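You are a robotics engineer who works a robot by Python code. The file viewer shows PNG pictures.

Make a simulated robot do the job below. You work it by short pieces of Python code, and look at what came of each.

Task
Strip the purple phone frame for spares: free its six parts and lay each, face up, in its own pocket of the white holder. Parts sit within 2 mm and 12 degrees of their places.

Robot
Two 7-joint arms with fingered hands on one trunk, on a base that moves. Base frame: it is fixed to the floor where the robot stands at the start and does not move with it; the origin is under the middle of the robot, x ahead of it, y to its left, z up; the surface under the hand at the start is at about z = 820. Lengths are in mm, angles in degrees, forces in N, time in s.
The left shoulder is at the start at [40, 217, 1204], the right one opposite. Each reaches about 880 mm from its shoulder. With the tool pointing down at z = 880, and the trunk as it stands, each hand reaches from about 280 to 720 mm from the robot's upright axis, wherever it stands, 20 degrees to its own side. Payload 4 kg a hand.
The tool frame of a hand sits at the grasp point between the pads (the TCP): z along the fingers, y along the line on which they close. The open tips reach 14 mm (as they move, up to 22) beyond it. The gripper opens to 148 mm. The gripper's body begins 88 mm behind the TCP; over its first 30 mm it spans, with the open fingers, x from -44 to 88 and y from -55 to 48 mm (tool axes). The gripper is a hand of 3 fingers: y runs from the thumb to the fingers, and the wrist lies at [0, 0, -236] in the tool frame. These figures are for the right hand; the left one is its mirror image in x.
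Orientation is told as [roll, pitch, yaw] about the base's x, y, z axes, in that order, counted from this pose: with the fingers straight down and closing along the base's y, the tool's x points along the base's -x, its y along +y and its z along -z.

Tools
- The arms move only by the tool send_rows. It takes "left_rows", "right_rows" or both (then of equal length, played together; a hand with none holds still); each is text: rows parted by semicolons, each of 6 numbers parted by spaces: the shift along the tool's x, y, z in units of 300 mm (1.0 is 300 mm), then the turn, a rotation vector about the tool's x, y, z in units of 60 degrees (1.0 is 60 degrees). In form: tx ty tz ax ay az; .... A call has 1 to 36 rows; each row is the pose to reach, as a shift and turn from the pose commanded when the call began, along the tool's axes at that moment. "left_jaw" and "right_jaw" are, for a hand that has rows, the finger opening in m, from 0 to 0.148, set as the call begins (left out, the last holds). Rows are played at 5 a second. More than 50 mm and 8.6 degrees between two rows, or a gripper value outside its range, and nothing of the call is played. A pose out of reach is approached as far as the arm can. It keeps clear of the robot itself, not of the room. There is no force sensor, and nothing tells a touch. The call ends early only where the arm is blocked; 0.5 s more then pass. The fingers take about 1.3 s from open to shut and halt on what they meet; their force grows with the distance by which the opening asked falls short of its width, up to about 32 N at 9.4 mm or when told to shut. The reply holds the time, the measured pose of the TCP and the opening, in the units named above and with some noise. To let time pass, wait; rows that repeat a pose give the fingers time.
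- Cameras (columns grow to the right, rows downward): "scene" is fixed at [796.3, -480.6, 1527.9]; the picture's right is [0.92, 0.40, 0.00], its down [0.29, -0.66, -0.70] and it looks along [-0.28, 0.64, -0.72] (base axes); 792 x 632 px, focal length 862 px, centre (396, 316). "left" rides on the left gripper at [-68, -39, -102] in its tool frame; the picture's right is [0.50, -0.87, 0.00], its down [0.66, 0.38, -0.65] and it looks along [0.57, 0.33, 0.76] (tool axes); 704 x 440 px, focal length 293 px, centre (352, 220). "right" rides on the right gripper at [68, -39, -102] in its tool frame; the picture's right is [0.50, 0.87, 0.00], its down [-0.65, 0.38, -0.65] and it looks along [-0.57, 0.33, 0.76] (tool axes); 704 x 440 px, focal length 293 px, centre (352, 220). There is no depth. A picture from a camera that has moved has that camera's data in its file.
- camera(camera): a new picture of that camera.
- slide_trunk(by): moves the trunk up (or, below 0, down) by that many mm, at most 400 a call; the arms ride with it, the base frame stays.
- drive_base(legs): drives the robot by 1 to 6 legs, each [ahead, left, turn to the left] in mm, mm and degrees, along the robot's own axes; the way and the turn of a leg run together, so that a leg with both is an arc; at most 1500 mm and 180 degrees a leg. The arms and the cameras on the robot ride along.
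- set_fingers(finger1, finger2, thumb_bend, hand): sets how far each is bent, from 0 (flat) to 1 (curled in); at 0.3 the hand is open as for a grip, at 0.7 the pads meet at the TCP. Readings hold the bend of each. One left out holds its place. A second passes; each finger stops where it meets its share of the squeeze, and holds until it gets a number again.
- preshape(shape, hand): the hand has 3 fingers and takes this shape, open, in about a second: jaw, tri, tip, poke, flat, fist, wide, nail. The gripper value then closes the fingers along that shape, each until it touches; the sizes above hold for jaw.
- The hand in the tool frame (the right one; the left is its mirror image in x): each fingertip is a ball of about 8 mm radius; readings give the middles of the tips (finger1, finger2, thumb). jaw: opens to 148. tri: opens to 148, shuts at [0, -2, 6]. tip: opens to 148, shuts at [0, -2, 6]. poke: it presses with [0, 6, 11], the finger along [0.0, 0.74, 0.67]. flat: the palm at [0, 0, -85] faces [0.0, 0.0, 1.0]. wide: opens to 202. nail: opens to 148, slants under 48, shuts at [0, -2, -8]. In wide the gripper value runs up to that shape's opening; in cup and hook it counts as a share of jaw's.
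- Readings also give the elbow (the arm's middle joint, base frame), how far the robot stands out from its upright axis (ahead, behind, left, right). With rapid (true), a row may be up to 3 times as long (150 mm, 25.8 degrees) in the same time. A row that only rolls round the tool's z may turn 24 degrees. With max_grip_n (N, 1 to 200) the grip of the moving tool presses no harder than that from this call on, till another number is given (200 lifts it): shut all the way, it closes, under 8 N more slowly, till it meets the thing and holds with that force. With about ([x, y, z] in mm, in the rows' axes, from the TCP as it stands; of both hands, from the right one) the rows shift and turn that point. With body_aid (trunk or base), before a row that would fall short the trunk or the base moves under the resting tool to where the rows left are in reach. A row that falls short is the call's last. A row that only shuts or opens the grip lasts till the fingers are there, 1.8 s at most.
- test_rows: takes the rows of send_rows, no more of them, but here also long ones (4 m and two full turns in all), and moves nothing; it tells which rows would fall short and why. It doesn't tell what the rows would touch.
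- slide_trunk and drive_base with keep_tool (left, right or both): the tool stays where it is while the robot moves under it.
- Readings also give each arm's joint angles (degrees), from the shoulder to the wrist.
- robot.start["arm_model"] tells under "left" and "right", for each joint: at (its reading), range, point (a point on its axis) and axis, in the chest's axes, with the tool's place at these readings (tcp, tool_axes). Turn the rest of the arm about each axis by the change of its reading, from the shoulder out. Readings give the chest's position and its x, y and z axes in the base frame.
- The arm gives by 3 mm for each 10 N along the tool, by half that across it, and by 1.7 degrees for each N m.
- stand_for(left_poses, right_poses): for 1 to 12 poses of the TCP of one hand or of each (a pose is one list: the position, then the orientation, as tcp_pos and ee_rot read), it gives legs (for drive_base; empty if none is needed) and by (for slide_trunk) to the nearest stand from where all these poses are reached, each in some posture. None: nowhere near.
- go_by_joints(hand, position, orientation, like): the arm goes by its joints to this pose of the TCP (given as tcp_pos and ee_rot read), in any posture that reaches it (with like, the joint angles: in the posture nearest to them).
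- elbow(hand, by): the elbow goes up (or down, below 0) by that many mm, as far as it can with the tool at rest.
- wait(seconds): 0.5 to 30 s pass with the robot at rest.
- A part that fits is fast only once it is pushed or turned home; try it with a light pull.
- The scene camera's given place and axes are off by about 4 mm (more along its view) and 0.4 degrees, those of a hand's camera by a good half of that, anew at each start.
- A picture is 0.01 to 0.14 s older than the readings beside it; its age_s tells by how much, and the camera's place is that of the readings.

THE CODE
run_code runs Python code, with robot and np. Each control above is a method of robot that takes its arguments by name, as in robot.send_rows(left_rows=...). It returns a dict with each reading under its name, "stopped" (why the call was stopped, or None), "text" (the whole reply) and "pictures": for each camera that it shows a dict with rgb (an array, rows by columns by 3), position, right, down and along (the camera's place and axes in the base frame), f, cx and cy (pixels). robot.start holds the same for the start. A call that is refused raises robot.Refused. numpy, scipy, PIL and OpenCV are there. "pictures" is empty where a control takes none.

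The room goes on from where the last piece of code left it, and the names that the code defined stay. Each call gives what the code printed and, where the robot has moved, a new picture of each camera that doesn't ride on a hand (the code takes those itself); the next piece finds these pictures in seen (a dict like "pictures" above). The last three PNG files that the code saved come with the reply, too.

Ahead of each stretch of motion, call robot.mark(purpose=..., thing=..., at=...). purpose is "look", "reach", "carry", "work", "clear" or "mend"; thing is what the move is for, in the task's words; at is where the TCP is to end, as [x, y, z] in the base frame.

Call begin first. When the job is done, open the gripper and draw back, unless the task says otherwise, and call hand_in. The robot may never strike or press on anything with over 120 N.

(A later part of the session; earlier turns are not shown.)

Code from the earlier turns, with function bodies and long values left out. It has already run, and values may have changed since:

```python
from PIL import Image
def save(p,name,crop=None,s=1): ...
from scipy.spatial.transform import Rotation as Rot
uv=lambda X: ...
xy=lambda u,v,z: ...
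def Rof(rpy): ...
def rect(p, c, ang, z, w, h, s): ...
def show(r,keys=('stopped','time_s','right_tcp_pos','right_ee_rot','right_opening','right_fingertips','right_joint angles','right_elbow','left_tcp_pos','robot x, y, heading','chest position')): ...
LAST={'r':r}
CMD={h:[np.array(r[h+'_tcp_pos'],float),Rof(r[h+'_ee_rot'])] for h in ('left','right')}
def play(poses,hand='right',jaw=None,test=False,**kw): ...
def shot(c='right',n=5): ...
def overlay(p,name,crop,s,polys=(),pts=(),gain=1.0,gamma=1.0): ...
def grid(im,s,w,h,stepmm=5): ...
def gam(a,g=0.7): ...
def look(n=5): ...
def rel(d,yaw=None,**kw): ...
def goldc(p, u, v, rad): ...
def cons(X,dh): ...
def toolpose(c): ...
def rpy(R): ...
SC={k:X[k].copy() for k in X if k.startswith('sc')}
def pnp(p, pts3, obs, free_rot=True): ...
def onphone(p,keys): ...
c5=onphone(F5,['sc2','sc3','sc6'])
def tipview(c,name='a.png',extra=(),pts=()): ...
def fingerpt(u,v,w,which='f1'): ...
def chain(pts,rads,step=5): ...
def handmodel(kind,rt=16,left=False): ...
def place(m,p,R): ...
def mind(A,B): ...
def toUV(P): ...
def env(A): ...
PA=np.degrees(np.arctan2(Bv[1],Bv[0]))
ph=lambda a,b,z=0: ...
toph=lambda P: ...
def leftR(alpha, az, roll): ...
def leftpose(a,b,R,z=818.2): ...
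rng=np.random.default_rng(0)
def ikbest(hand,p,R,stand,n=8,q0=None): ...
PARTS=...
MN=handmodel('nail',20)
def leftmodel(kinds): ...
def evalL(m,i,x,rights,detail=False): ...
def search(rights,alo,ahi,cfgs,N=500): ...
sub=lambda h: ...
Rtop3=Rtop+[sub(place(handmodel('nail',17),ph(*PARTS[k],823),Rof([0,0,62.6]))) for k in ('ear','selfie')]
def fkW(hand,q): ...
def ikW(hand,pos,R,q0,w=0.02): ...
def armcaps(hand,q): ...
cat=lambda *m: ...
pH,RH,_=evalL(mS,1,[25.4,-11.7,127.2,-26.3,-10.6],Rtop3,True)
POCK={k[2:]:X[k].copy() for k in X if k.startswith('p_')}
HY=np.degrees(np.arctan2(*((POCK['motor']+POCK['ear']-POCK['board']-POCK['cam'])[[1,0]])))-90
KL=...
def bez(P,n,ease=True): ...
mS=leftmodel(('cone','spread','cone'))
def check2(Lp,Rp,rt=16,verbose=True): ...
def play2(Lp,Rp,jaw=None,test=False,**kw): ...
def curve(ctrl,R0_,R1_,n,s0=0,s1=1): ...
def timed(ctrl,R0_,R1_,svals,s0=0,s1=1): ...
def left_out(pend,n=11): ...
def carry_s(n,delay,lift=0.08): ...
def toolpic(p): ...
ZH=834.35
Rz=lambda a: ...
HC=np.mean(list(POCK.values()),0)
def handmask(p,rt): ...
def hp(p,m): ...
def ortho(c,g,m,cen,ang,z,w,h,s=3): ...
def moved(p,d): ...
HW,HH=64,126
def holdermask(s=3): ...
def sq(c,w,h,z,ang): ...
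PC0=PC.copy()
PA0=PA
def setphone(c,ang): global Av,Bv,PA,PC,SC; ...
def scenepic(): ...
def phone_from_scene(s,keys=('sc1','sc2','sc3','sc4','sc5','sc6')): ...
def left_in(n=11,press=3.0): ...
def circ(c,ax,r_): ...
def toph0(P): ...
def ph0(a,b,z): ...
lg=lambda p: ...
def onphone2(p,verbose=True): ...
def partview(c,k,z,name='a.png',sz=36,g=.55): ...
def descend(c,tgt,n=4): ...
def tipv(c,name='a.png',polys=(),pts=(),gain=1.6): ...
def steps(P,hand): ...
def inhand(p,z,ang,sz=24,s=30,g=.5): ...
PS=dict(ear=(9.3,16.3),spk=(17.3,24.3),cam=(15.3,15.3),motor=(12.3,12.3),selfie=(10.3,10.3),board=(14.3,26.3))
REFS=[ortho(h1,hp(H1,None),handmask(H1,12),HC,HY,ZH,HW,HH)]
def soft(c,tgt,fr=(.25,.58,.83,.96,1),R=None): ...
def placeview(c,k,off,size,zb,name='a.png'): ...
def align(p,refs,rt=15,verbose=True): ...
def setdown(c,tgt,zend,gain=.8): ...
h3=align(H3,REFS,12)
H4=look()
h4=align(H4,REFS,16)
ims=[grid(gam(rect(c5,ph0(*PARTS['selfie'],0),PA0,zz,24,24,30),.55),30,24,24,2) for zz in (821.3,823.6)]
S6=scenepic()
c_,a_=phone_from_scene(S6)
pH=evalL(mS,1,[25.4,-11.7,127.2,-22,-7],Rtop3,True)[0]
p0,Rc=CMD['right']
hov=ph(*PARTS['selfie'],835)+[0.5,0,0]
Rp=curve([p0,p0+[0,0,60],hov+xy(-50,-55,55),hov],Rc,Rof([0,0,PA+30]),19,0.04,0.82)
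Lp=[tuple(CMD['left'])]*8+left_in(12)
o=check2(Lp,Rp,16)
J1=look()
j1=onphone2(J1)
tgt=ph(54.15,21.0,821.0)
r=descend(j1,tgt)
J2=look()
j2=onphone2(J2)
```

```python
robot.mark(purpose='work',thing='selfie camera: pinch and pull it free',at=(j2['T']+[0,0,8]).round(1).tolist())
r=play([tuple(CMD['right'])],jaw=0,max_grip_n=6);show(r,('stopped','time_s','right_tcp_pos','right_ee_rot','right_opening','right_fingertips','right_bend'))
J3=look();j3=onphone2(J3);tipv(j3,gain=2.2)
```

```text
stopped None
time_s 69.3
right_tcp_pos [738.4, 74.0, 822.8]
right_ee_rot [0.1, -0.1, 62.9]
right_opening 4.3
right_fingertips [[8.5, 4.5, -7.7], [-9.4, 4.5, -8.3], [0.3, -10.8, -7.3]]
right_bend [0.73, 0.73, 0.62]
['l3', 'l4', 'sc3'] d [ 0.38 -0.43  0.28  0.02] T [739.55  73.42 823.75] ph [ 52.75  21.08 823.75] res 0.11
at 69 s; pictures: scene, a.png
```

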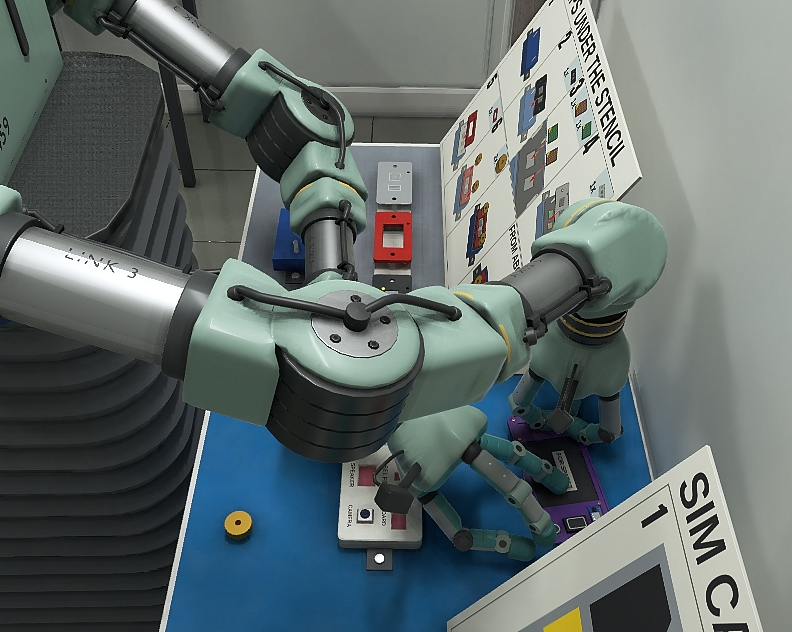

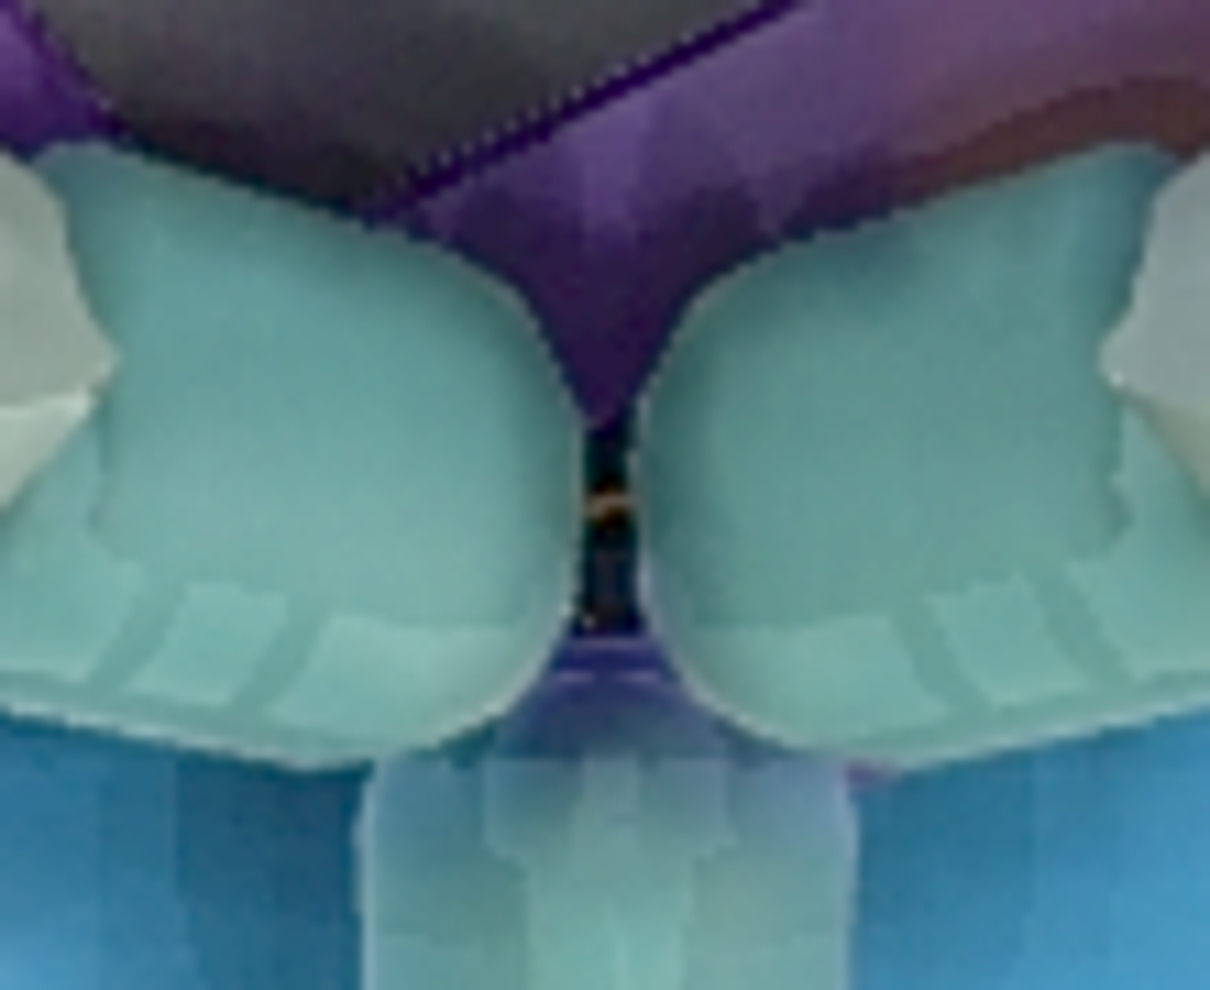

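```python
r=rel([0,0,11],n=5);show(r,('stopped','time_s','right_tcp_pos','right_ee_rot','right_opening','right_fingertips','left_tcp_pos','left_ee_rot'))
J4=look();j4=onphone2(J4);print(J4['T']);tipv(j4,polys=[(sq(ph(*PARTS['selfie']),9.2,9.2,821.3,PA),'red')],gain=2.2)
```

```text
stopped None
time_s 71.1
right_tcp_pos [738.9, 73.1, 831.6]
right_ee_rot [0.2, 0.1, 62.8]
right_opening 4.2
right_fingertips [[8.7, 5.3, -8.6], [-9.4, 4.5, -8.3], [-0.3, -10.3, -8.5]]
left_tcp_pos [748.5, -79.0, 859.5]
left_ee_rot [53.0, -44.9, -72.9]
['l3', 'l4', 'sc1', 'sc3'] d [-0.79 -0.6   0.85 -0.14] T [737.85  72.91 832.82] ph [ 53.24  19.38 832.82] res 0.15
[738.6  73.5 832. ]
at 71 s; pictures: scene, a.png
```

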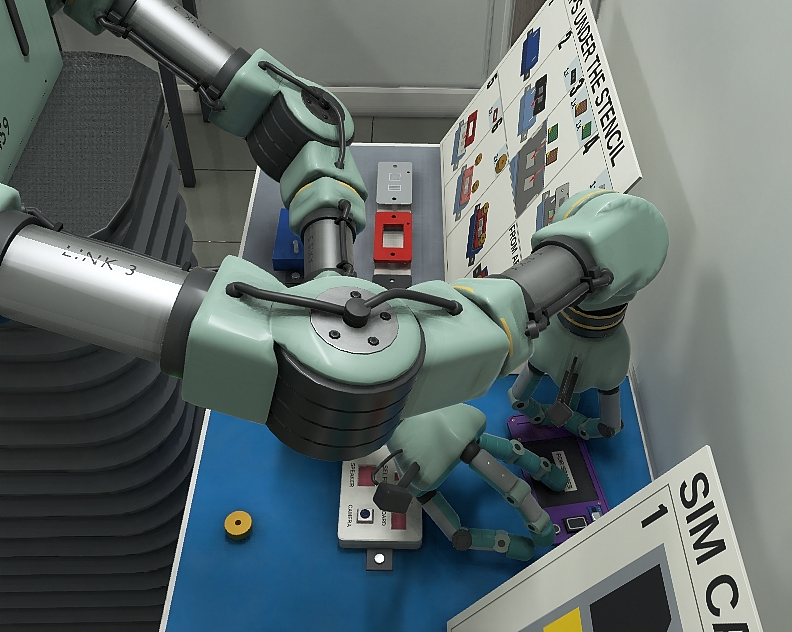

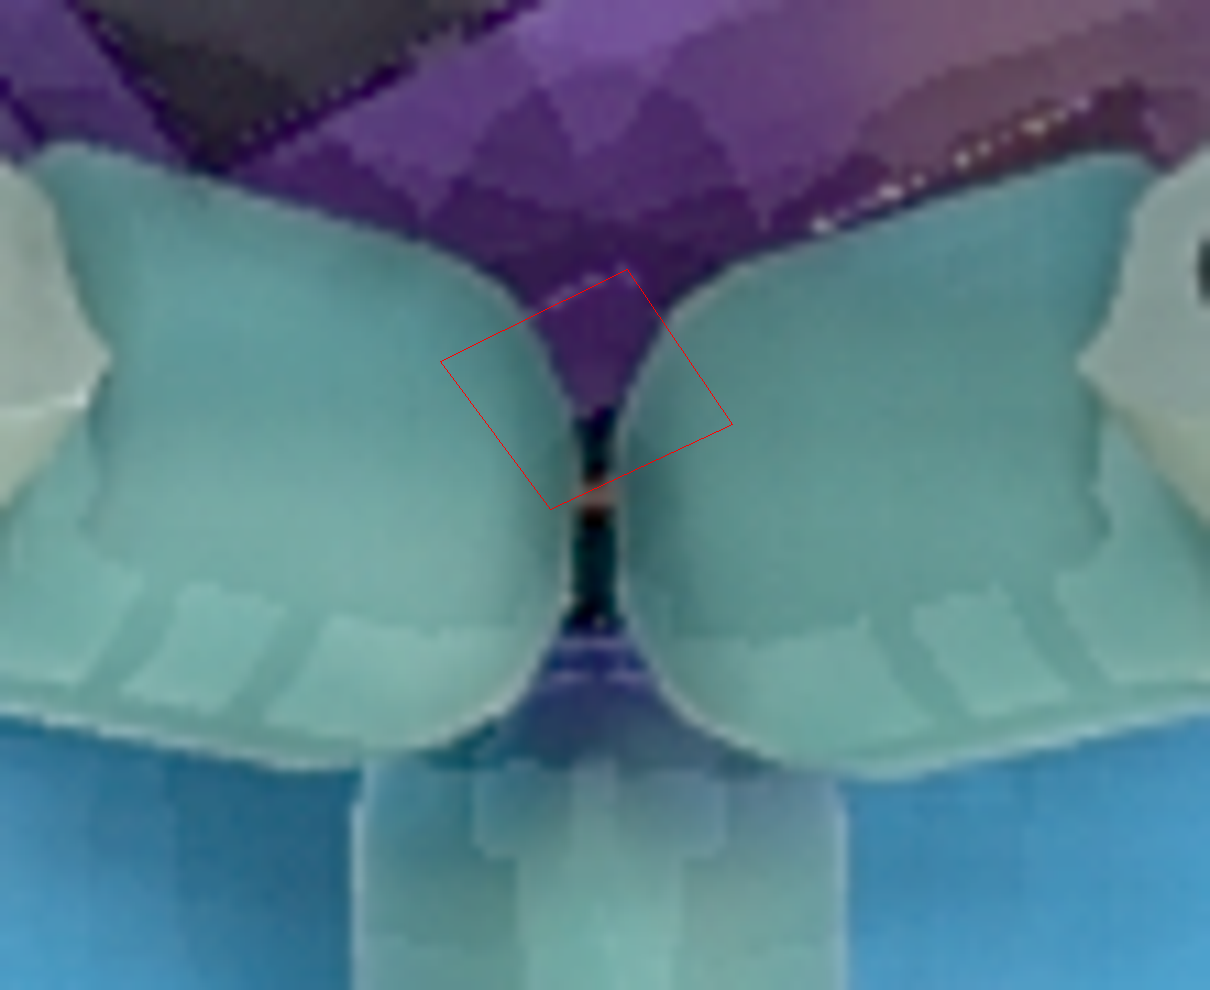

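```python
Rbot=[sub(place(handmodel('nail',rt),ph(*PARTS[k],z),Rof([0,0,y]))) for k,y,rt in (('motor',58,16),('spk',62.6,21),('board',62.6,22)) for z in (823,836)]
def search2(rights,kinds,i,lo,hi,N=400):
    m=leftmodel(kinds);lo=np.array(lo,float);hi=np.array(hi,float)
    best=sorted([(evalL(m,i,x,rights),tuple(x)) for x in rng.uniform(lo,hi,(N,5))],reverse=True);outs=[]
    for s,x in best[:3]:
        x=np.array(x)
        for k in range(150):
            y=np.clip(x+rng.normal(size=5)*[4,5,8,3,3]*(1-k/170),lo,hi);t=evalL(m,i,y,rights)
            if t>s: s,x=t,y
        outs.append((s,tuple(x)))
    s,x=max(outs);p,R,d=evalL(m,i,x,rights,True);q,e=ikW('left',p,R,np.array([54,-9,-91,74,10,-60,143+127-x[2]]))
    print(kinds,i,round(s),np.array(x),d,q.round(),round(e),'turn',round(np.degrees(Rot.from_matrix(RH.T@R).magnitude())))
    return x
search2(Rbot,('cone','spread','cone'),1,[10,-40,95,5,-8],[70,45,200,24,0])
search2(Rbot,('cone','spread','cone'),1,[10,-40,20,5,-8],[70,45,95,24,0])
search2(Rbot,('cone','cone','spread'),2,[10,-40,110,5,-8],[70,45,220,22,0])
search2(Rbot,('cone','cone','cone'),2,[10,-40,110,5,-8],[70,45,220,22,0])
search2(Rbot,('cone','flat','cone'),1,[10,-40,100,5,-8],[70,45,220,22,0])
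```

```text
('cone', 'spread', 'cone') 1 21 [ 21.3 -36.3 115.7  24.   -4.2] {'hand': 21, 'low': 5, 'wrist': [525.0, -108.0, 958.0], 'reach': 508, 'sL': 22, 'sR': 121, 'hold': 26, 'wall': 86, 'kit': 32} [  64.   10. -100.   88.    2.  -25.  145.] 0 turn 23
('cone', 'spread', 'cone') 1 27 [22.3 30.3 37.3 13.7 -7.3] {'hand': 27, 'low': 8, 'wrist': [491.0, -257.0, 989.0], 'reach': 551, 'sL': 27, 'sR': 156, 'hold': 65, 'wall': 62, 'kit': 88} [ 13. -23. -24.  94. -18. -55. 172.] 97 turn 112
('cone', 'cone', 'spread') 2 26 [ 15.2  20.4 161.1  13.1  -4.1] {'hand': 26, 'low': 9, 'wrist': [480.0, -228.0, 966.0], 'reach': 534, 'sL': 26, 'sR': 104, 'hold': 53, 'wall': 63, 'kit': 78} [ 44.  -7. -76.  80.  -4. -90. 124.] 0 turn 39
('cone', 'cone', 'cone') 2 16 [ 58.4  14.1 219.4  22.   -8. ] {'hand': 16, 'low': 3, 'wrist': [567.0, -243.0, 1035.0], 'reach': 579, 'sL': 56, 'sR': 126, 'hold': 29, 'wall': 71, 'kit': 83} [ 58. -13. -73.  64.  53. -95.  49.] 0 turn 82
('cone', 'flat', 'cone') 1 29 [ 52.5 -26.4 144.1  22.   -7.1] {'hand': 29, 'low': 8, 'wrist': [560.0, -167.0, 1029.0], 'reach': 534, 'sL': 30, 'sR': 129, 'hold': 30, 'wall': 89, 'kit': 71} [ 69.   2. -93.  80.  64. -60.  89.] 0 turn 39
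at 71 s; pictures: none, as the robot has not moved
```

```python
HOLD2=[22.5,-35,116,23,-4];pH2,RH2,d=evalL(mS,1,HOLD2,Rbot,True);print(d,uv(pH2))
qRn=np.array(LAST['r']['right_joint angles']);RP=[]
for k,y in (('selfie',30),('motor',25),('motor',60),('spk',120),('board',30)):
  for dz in (2,30):
    pp=POCK[k]+[0,0,dz];q,e=ikW('right',pp,Rof([0,0,HY+y]),qRn);RP.append(cat(sub(place(MN,pp,Rof([0,0,HY+y]))),armcaps('right',q)))
for dd in [(-130,130,70),(-130,160,80),(-140,170,90),(-125,180,100),(-120,170,110)]:
    p=pH2+xy(*dd);q,e=ikW('left',p,RH2,np.array([56,20,-90,125,20,-60,140.]));A=cat(place(mS,p,RH2),armcaps('left',q))
    print(dd,uv(p),q.round(),round(e),[round(mind(A,h)) for h in RP],env(A),uv(fkW('left',q)[2][3]))
```

```text
{'hand': 19, 'low': 6, 'wrist': [523.0, -115.0, 962.0], 'reach': 507, 'sL': 26, 'sR': 118, 'hold': 27, 'wall': 86, 'kit': 37} [ 639.  -300.1  871.9]
(-130, 130, 70) [ 509.  -170.1  941.9] [ 57.  34. -91. 133.  18. -52. 137.] 0 [77, 76, 35, 42, 27, 24, 73, 77, 117, 113] {'sL': 54, 'sR': 274, 'hold': 103, 'wall': 216, 'kit': 23} [ 392.5  293.8 1030.9]
(-130, 160, 80) [ 509.  -140.1  951.9] [ 59.  40. -91. 135.  18. -48. 135.] 0 [105, 103, 62, 66, 54, 50, 102, 104, 146, 142] {'sL': 59, 'sR': 304, 'hold': 127, 'wall': 216, 'kit': 33} [ 379.9  323.4 1048.6]
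(-140, 170, 90) [ 499.  -130.1  961.9] [ 59.  42. -91. 138.  19. -50. 136.] 0 [116, 118, 74, 77, 68, 66, 111, 113, 158, 157] {'sL': 73, 'sR': 319, 'hold': 141, 'wall': 226, 'kit': 43} [ 374.2  333.7 1054.7]
(-125, 180, 100) [ 514.  -120.1  971.9] [ 62.  44. -91. 137.  22. -46. 134.] 0 [122, 122, 79, 81, 73, 70, 120, 122, 165, 163] {'sL': 65, 'sR': 325, 'hold': 155, 'wall': 211, 'kit': 53} [ 375.5  342.7 1071.9]
(-120, 170, 110) [ 519.  -130.1  981.9] [ 64.  42. -90. 137.  24. -48. 135.] 0 [112, 111, 69, 70, 65, 60, 110, 111, 155, 153] {'sL': 66, 'sR': 316, 'hold': 158, 'wall': 206, 'kit': 63} [ 386.8  333.3 1076.3]
at 71 s; pictures: none, as the robot has not moved
```

```python
pW2=pH2+xy(-130,150,90)
Lp=[(pH+[0,0,9],RH)]+curve([pH+[0,0,9],pH+xy(-70,-25,35),pH+xy(-140,10,80),pW2],RH,RH2,12,0.45,1)
p0,Rc=CMD['right'];hov=POCK['selfie']+[0,0,22]
Rp=timed([p0,p0+xy(-3,-12,55),hov+xy(50,5,30),hov],Rc,Rof([0,0,HY+30]),carry_s(19,0.36),0.1,1)
o=check2(Lp,Rp);print(steps(Lp,'left'),steps(Rp,'right'),play2(Lp,Rp,test=True))
assert o[:,:3].min()>14
robot.mark(purpose='carry',thing='selfie camera to the SELFIE pocket',at=hov.round(1).tolist())
r=play2(Lp,Rp);show(r,KL+('right_ee_rot','right_elbow'))
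K1=look();save(K1,'r.png',s=2);L7=shot('left',3);save(L7,'l.png',s=2);k1=align(K1,REFS,11)
tipv(k1,'a.png',gain=1.3)
```

```text
[(33, 28, 16, 0), (39, 26, 17, 0), (47, 28, 18, 0), (53, 38, 19, 0), (52, 40, 19, 0), (52, 30, 20, 0), (57, 25, 22, 0), (65, 32, 26, 0), (78, 44, 34, 0), (94, 42, 36, 0), (107, 41, 42, 0), (111, 43, 43, 0), (116, 43, 49, 0), (109, 43, 59, 0), (103, 43, 71, 0), (100, 43, 81, 0), (98, 43, 88, 0), (96, 43, 88, 0), (95, 43, 89, 0)] q [ 56.  38. -87. 136.  24. -52. 132.] [  73.   43.  -89.  113. -138.  103.  100.]
(np.float64(36.5), np.float64(4.4)) (np.float64(23.0), np.float64(1.2)) every row is in reach
left fingertips at the last pose, as now bent (base frame): [[536.0, 54.0, 971.0], [556.0, 122.0, 917.0], [524.0, 49.0, 955.0]]
right fingertips at the last pose, as now bent (base frame): [[606.0, -62.0, 866.0], [617.0, -49.0, 866.0], [623.0, -65.0, 866.0]]
stopped None
time_s 75.4
left_tcp_pos [527.1, 59.9, 963.2]
left_ee_rot [46.7, -56.0, -86.9]
left_bend [0.68, 0.3, 0.68]
left_fingertips [[-10.8, 5.9, 6.2], [71.3, 41.1, 5.7], [0.3, -11.8, 6.2]]
left_joint angles [55.9, 37.8, -85.4, 136.6, 25.1, -53.6, 131.2]
left_elbow [229.0, 436.0, 1034.5]
right_tcp_pos [615.1, -59.0, 857.6]
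right_opening 4.3
chest position [143.6, -65.6, 1203.7]
right_ee_rot [0.4, 0.2, 53.1]
right_elbow [610.8, -338.5, 1124.7]
coarse [ 0.4 -0.9  0.   0. ]
align [ 0.01  0.06 -0.47 -0.02] T [615.17 -59.96 856.79] corr [0.95] [2074]
at 75 s; pictures: scene, r.png, l.png, a.png
```

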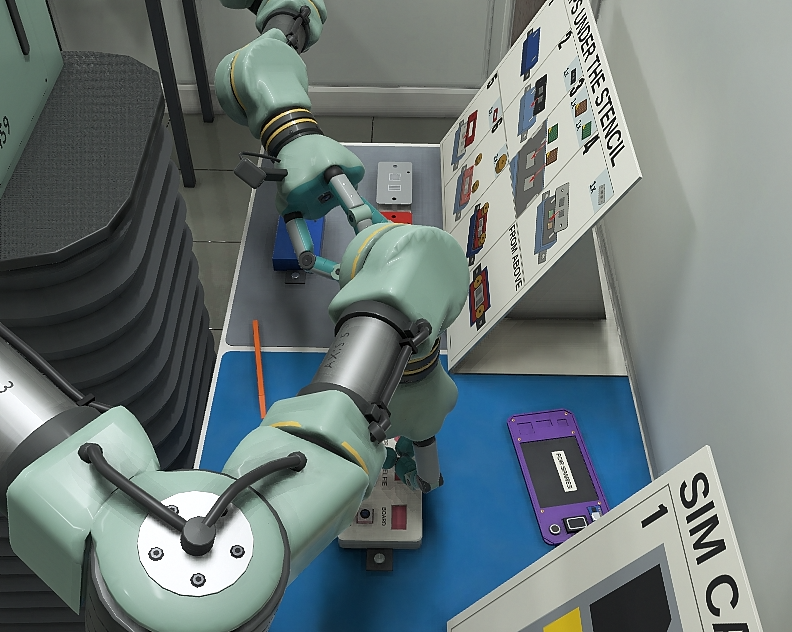

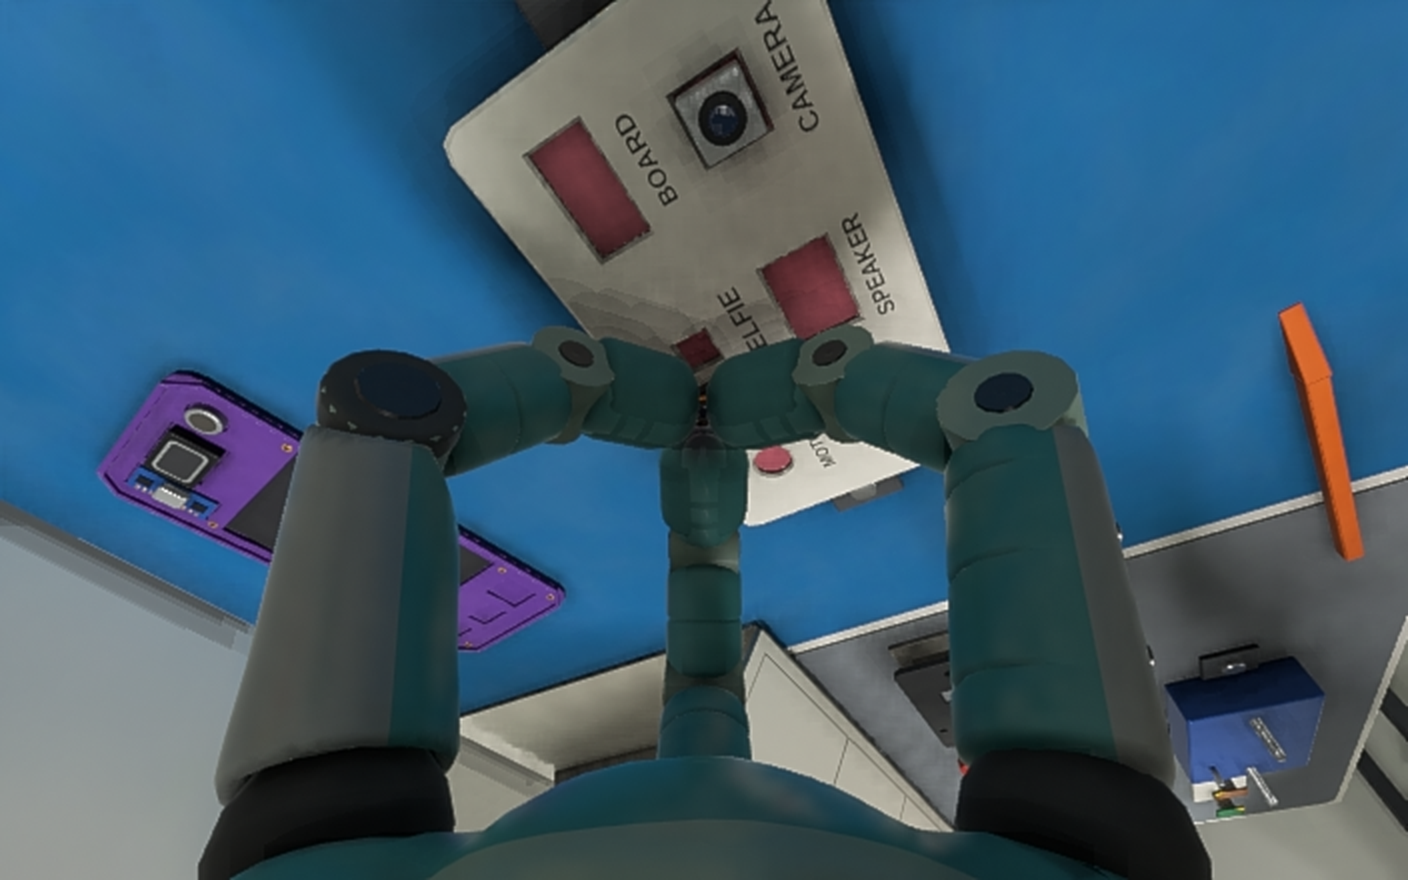

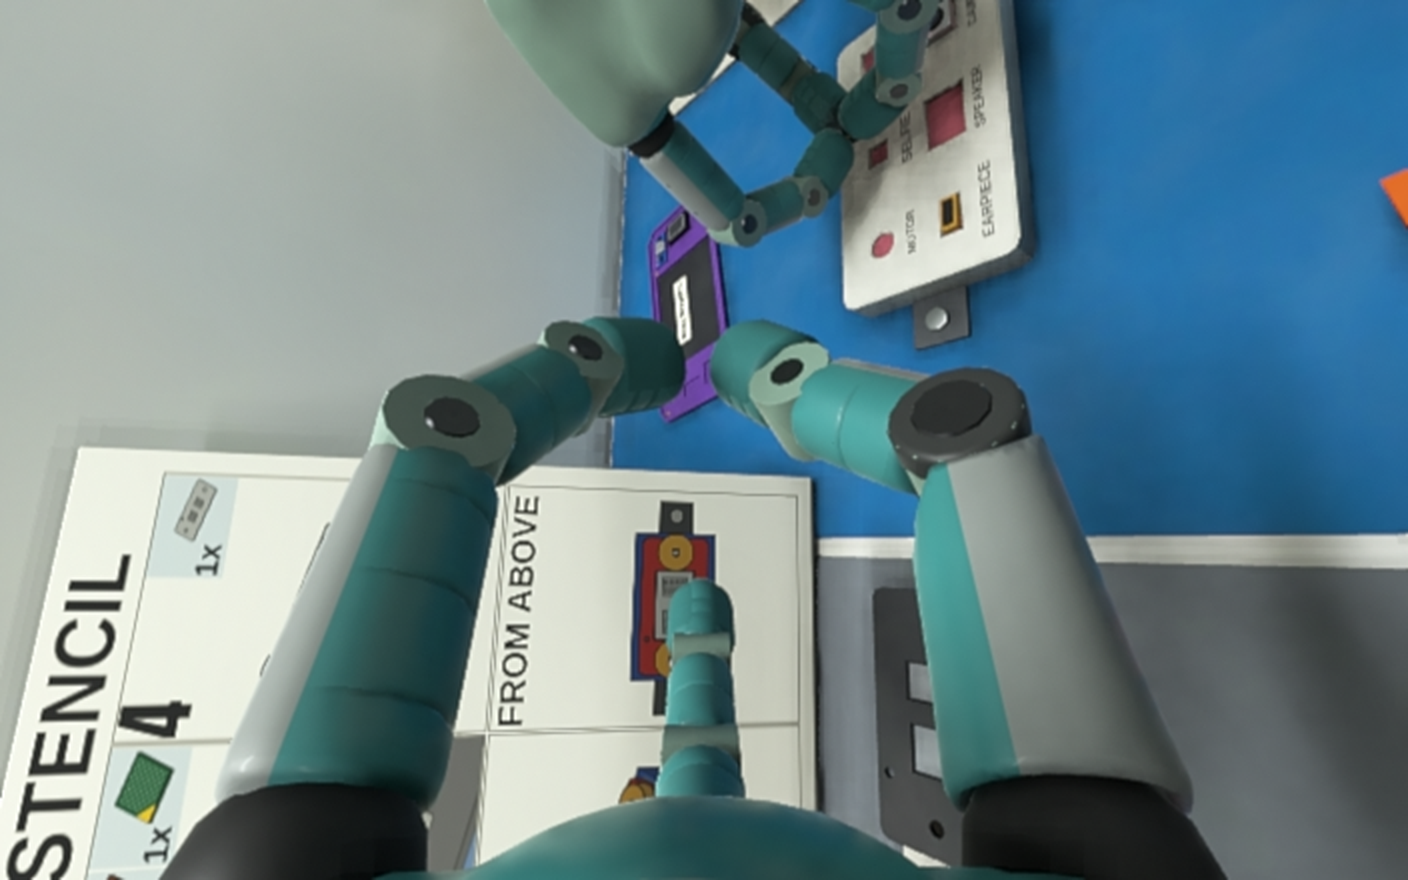

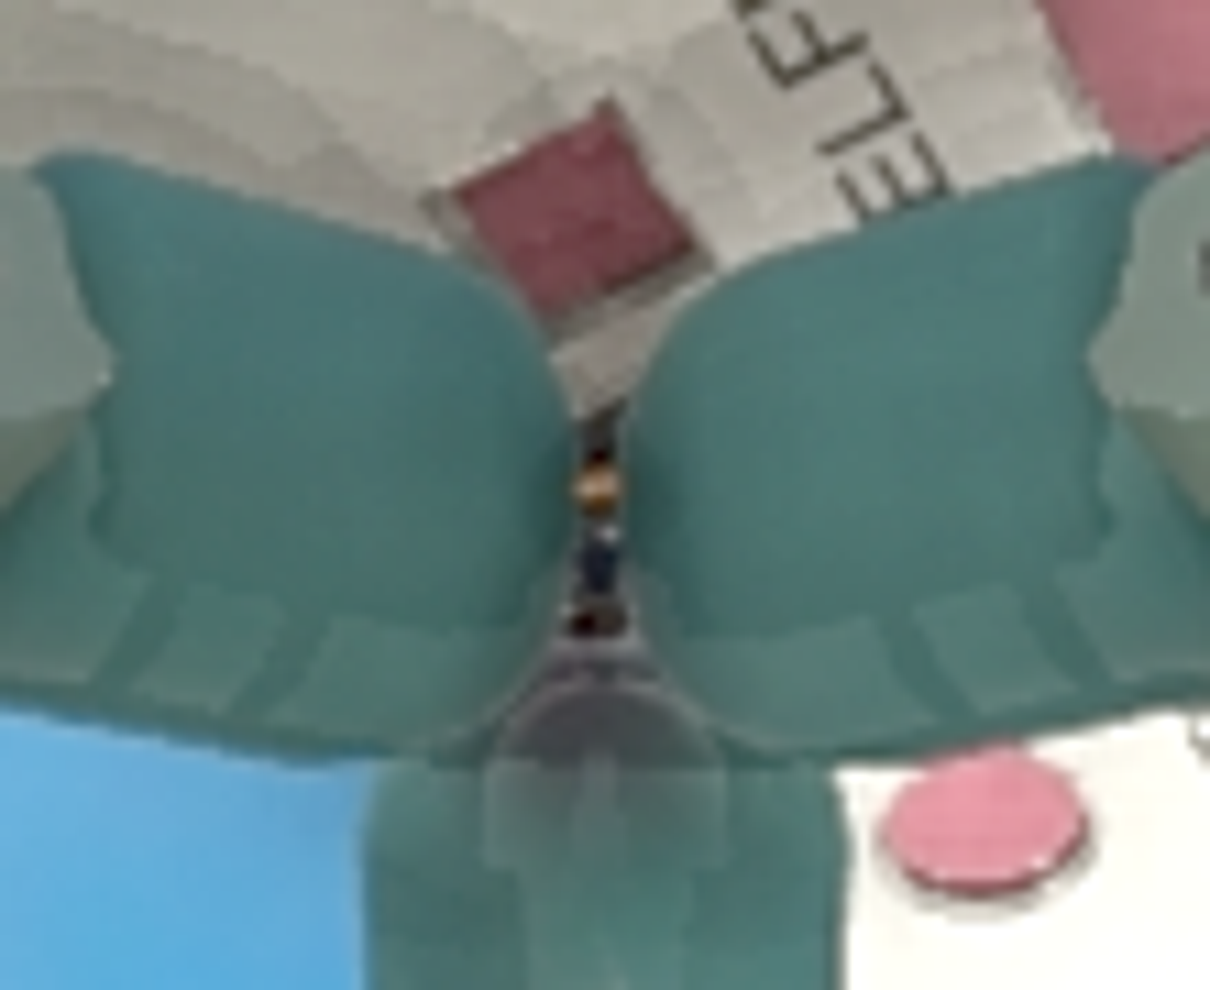

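```python
REFS=REFS[:1]+[ortho(k1,hp(K1,None),handmask(K1,11),HC,HY,ZH,HW,HH)]
off=Rz(HY)@[-0.2,0.7,0];tgt=POCK['selfie']-off;tgt[2]=839.4
robot.mark(purpose='carry',thing='selfie camera into the SELFIE pocket',at=np.r_[tgt[:2],835.7].round(1).tolist())
r=soft(k1,tgt,(.3,.68,.92,1));show(r,('stopped','time_s','right_tcp_pos','right_ee_rot','right_opening'))
K2=look();k2=align(K2,REFS,11);print('err uv',Rz(-HY)@(k2['T']-tgt),rpy(k2['R']));placeview(k2,'selfie',off,(8,8),-3.45)
```

```text
stopped None
time_s 76.6
right_tcp_pos [617.4, -60.5, 840.3]
right_ee_rot [0.4, 0.3, 53.1]
right_opening 4.6
coarse [0. 0. 0. 0.]
align [ 0.18  0.11 -0.24 -0.06] T [618.02 -59.86 840.66] corr [0.92, 0.96] [2042, 2143]
err uv [ 0.8 -0.1  1.3] [ 0.3  0.3 53. ]
at 77 s; pictures: scene, a.png
```

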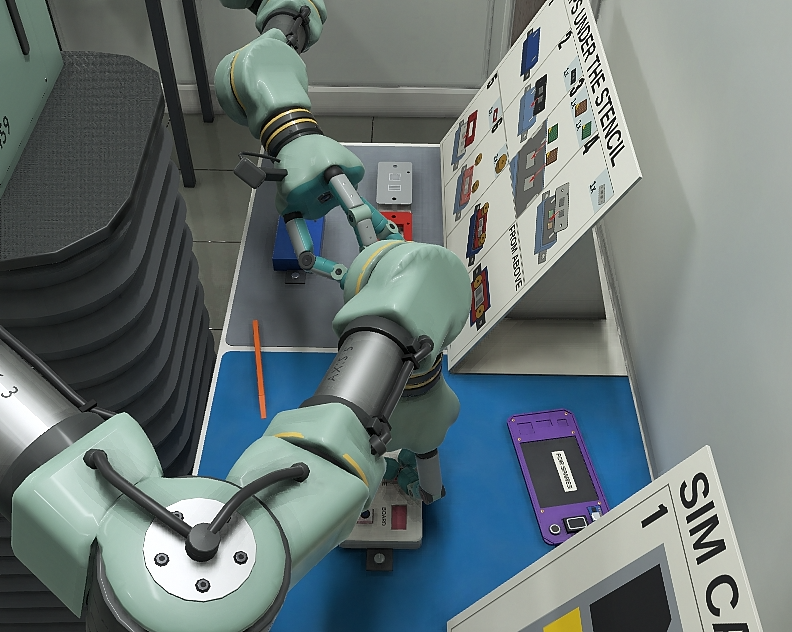

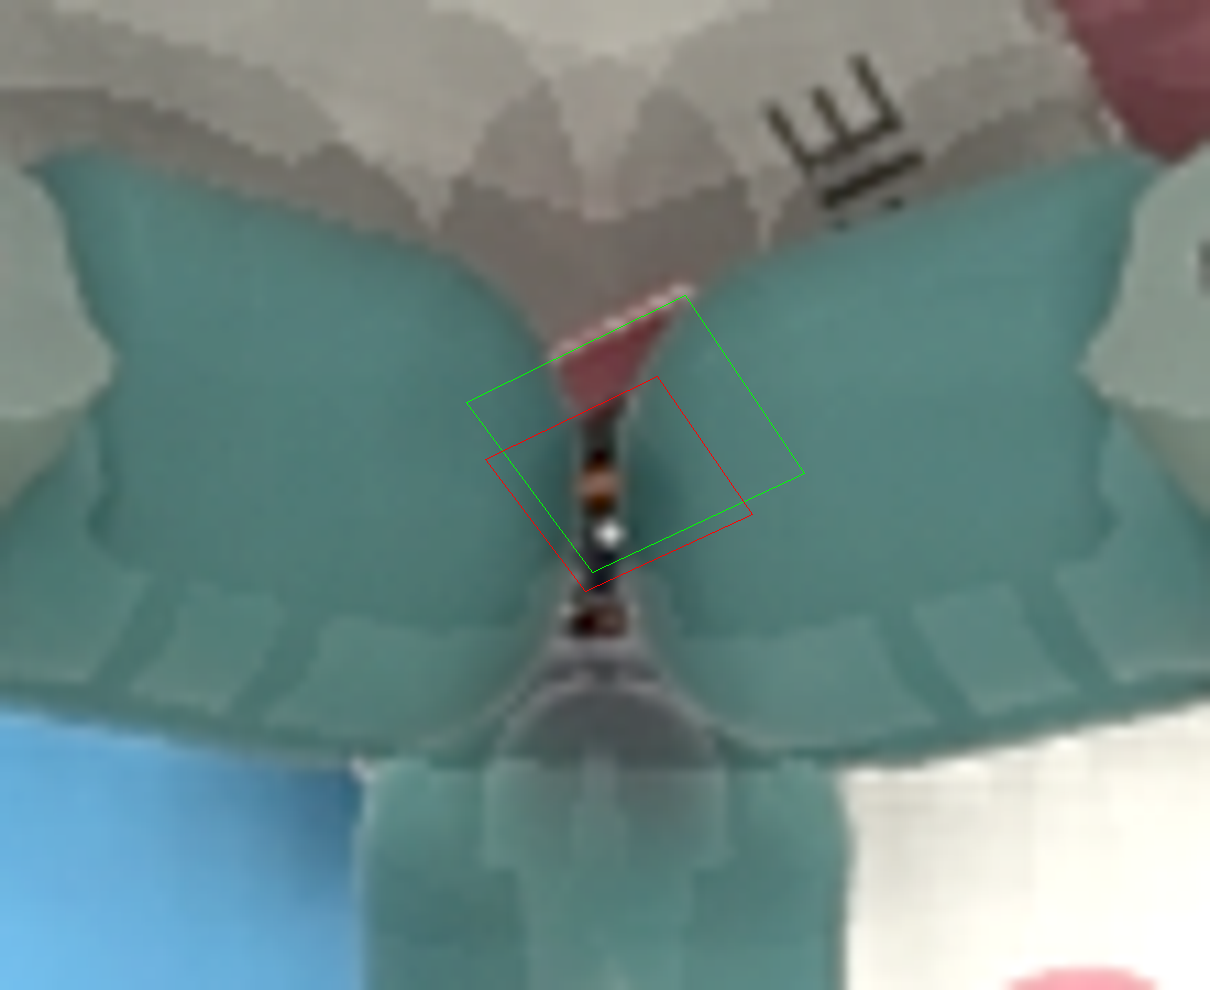

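```python
tgt=tgt+Rz(HY)@[0,-0.15,0]
r=setdown(k2,tgt,835.4,.9);show(r,('stopped','time_s','right_tcp_pos','right_ee_rot','right_opening'))
K3=look();k3=align(K3,REFS,11);print('err uv',Rz(-HY)@(k3['T']-tgt),rpy(k3['R']));placeview(k3,'selfie',off,(8,8),-3.45)
```

```text
stopped None
time_s 77.7
right_tcp_pos [615.9, -59.1, 835.9]
right_ee_rot [0.2, 0.3, 53.0]
right_opening 4.8
coarse [ 0.4 -0.9  0.   0. ]
align [-0.01  0.19 -0.21 -0.  ] T [617.08 -59.89 835.58] corr [0.93, 0.98] [2054, 1978]
err uv [-0.1  0.4 -3.8] [ 0.2  0.3 53. ]
at 78 s; pictures: scene, a.png
```

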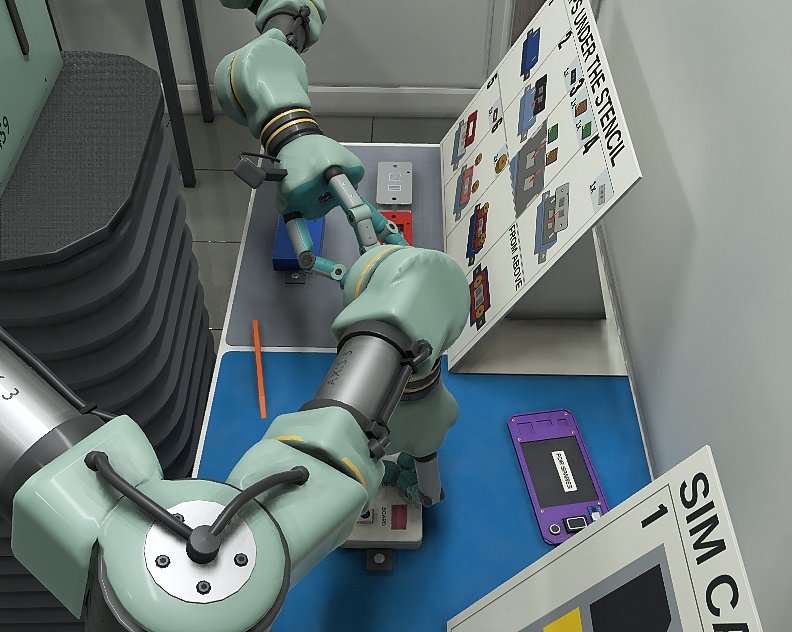

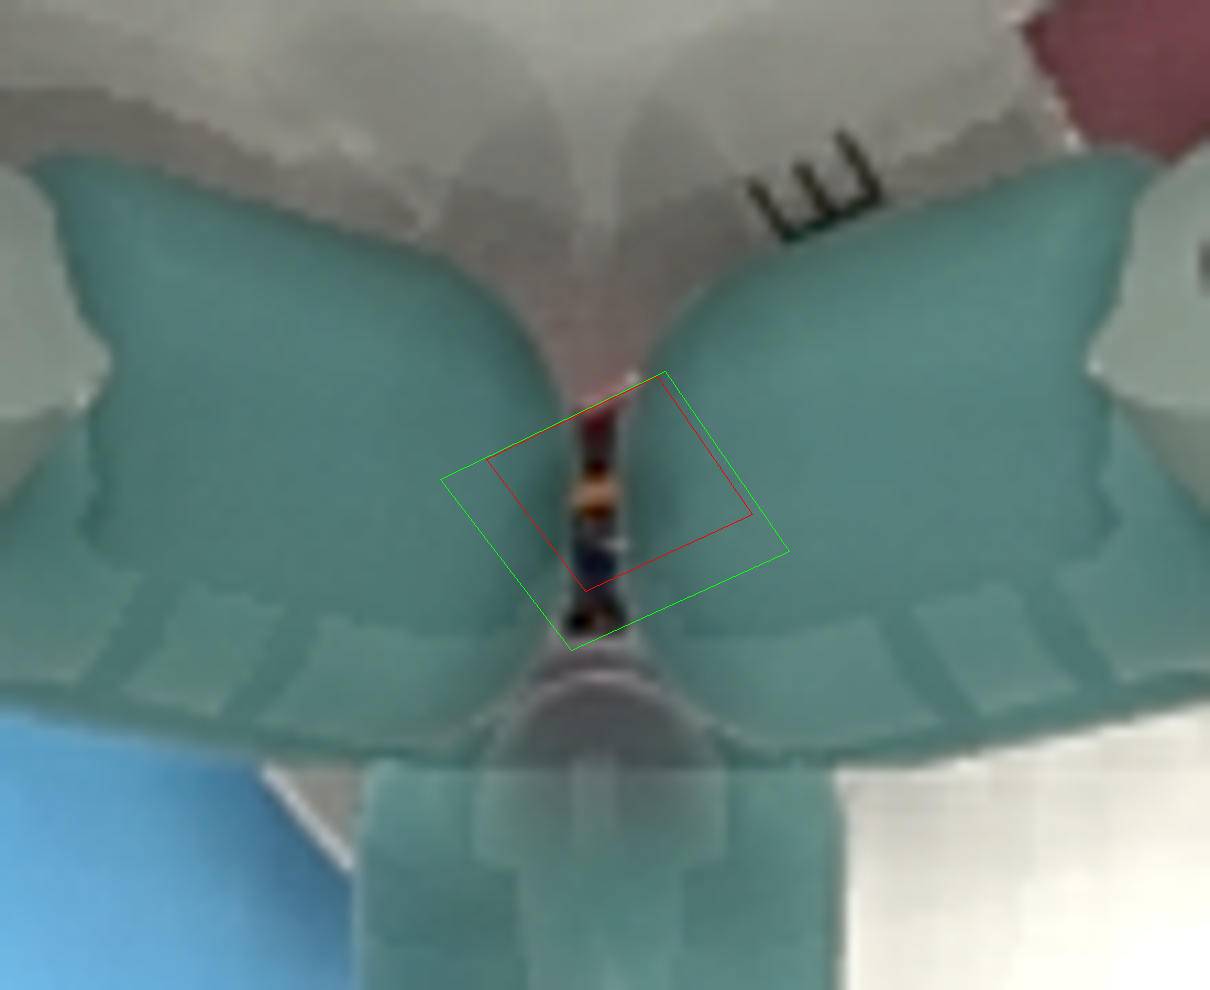

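```python
robot.mark(purpose='clear',thing='selfie camera',at=k3['T'].round(1).tolist())
r=play([tuple(CMD['right'])],jaw=17);show(r,('stopped','time_s','right_tcp_pos','right_opening','right_fingertips'))
K4=look();k4=align(K4,REFS,16);tipv(k4,'a.png',[(sq(POCK['selfie'],*PS['selfie'],ZH,HY),'lime'),(sq(POCK['selfie'],8,8,835.9,HY),'red')],gain=1.5)
S7=scenepic();c_,a_=phone_from_scene(S7);print(c_-PC0,a_-PA0);setphone(c_,a_)
overlay(k1,'b.png',(40,175,160,275),11,gamma=.7,pts=[(SC['sc5'],'lime'),(SC['sc6'],'lime')])
overlay(c5,'c.png',(10,0,130,70),11,gamma=.7)
```

```text
stopped None
time_s 78.9
right_tcp_pos [617.1, -59.6, 835.7]
right_opening 18.4
right_fingertips [[14.8, 8.3, -9.1], [-14.3, 8.2, -8.3], [0.6, -17.4, -8.2]]
coarse [-0.1  0.3  0.   0. ]
align [ 0.19  0.05 -0.39 -0.12] T [617.04 -59.11 835.2 ] corr [0.93, 0.98] [2147, 1953]
[-0.8  0.5  0. ] 0.48473297564419227
at 79 s; pictures: scene, a.png, b.png, c.png
```

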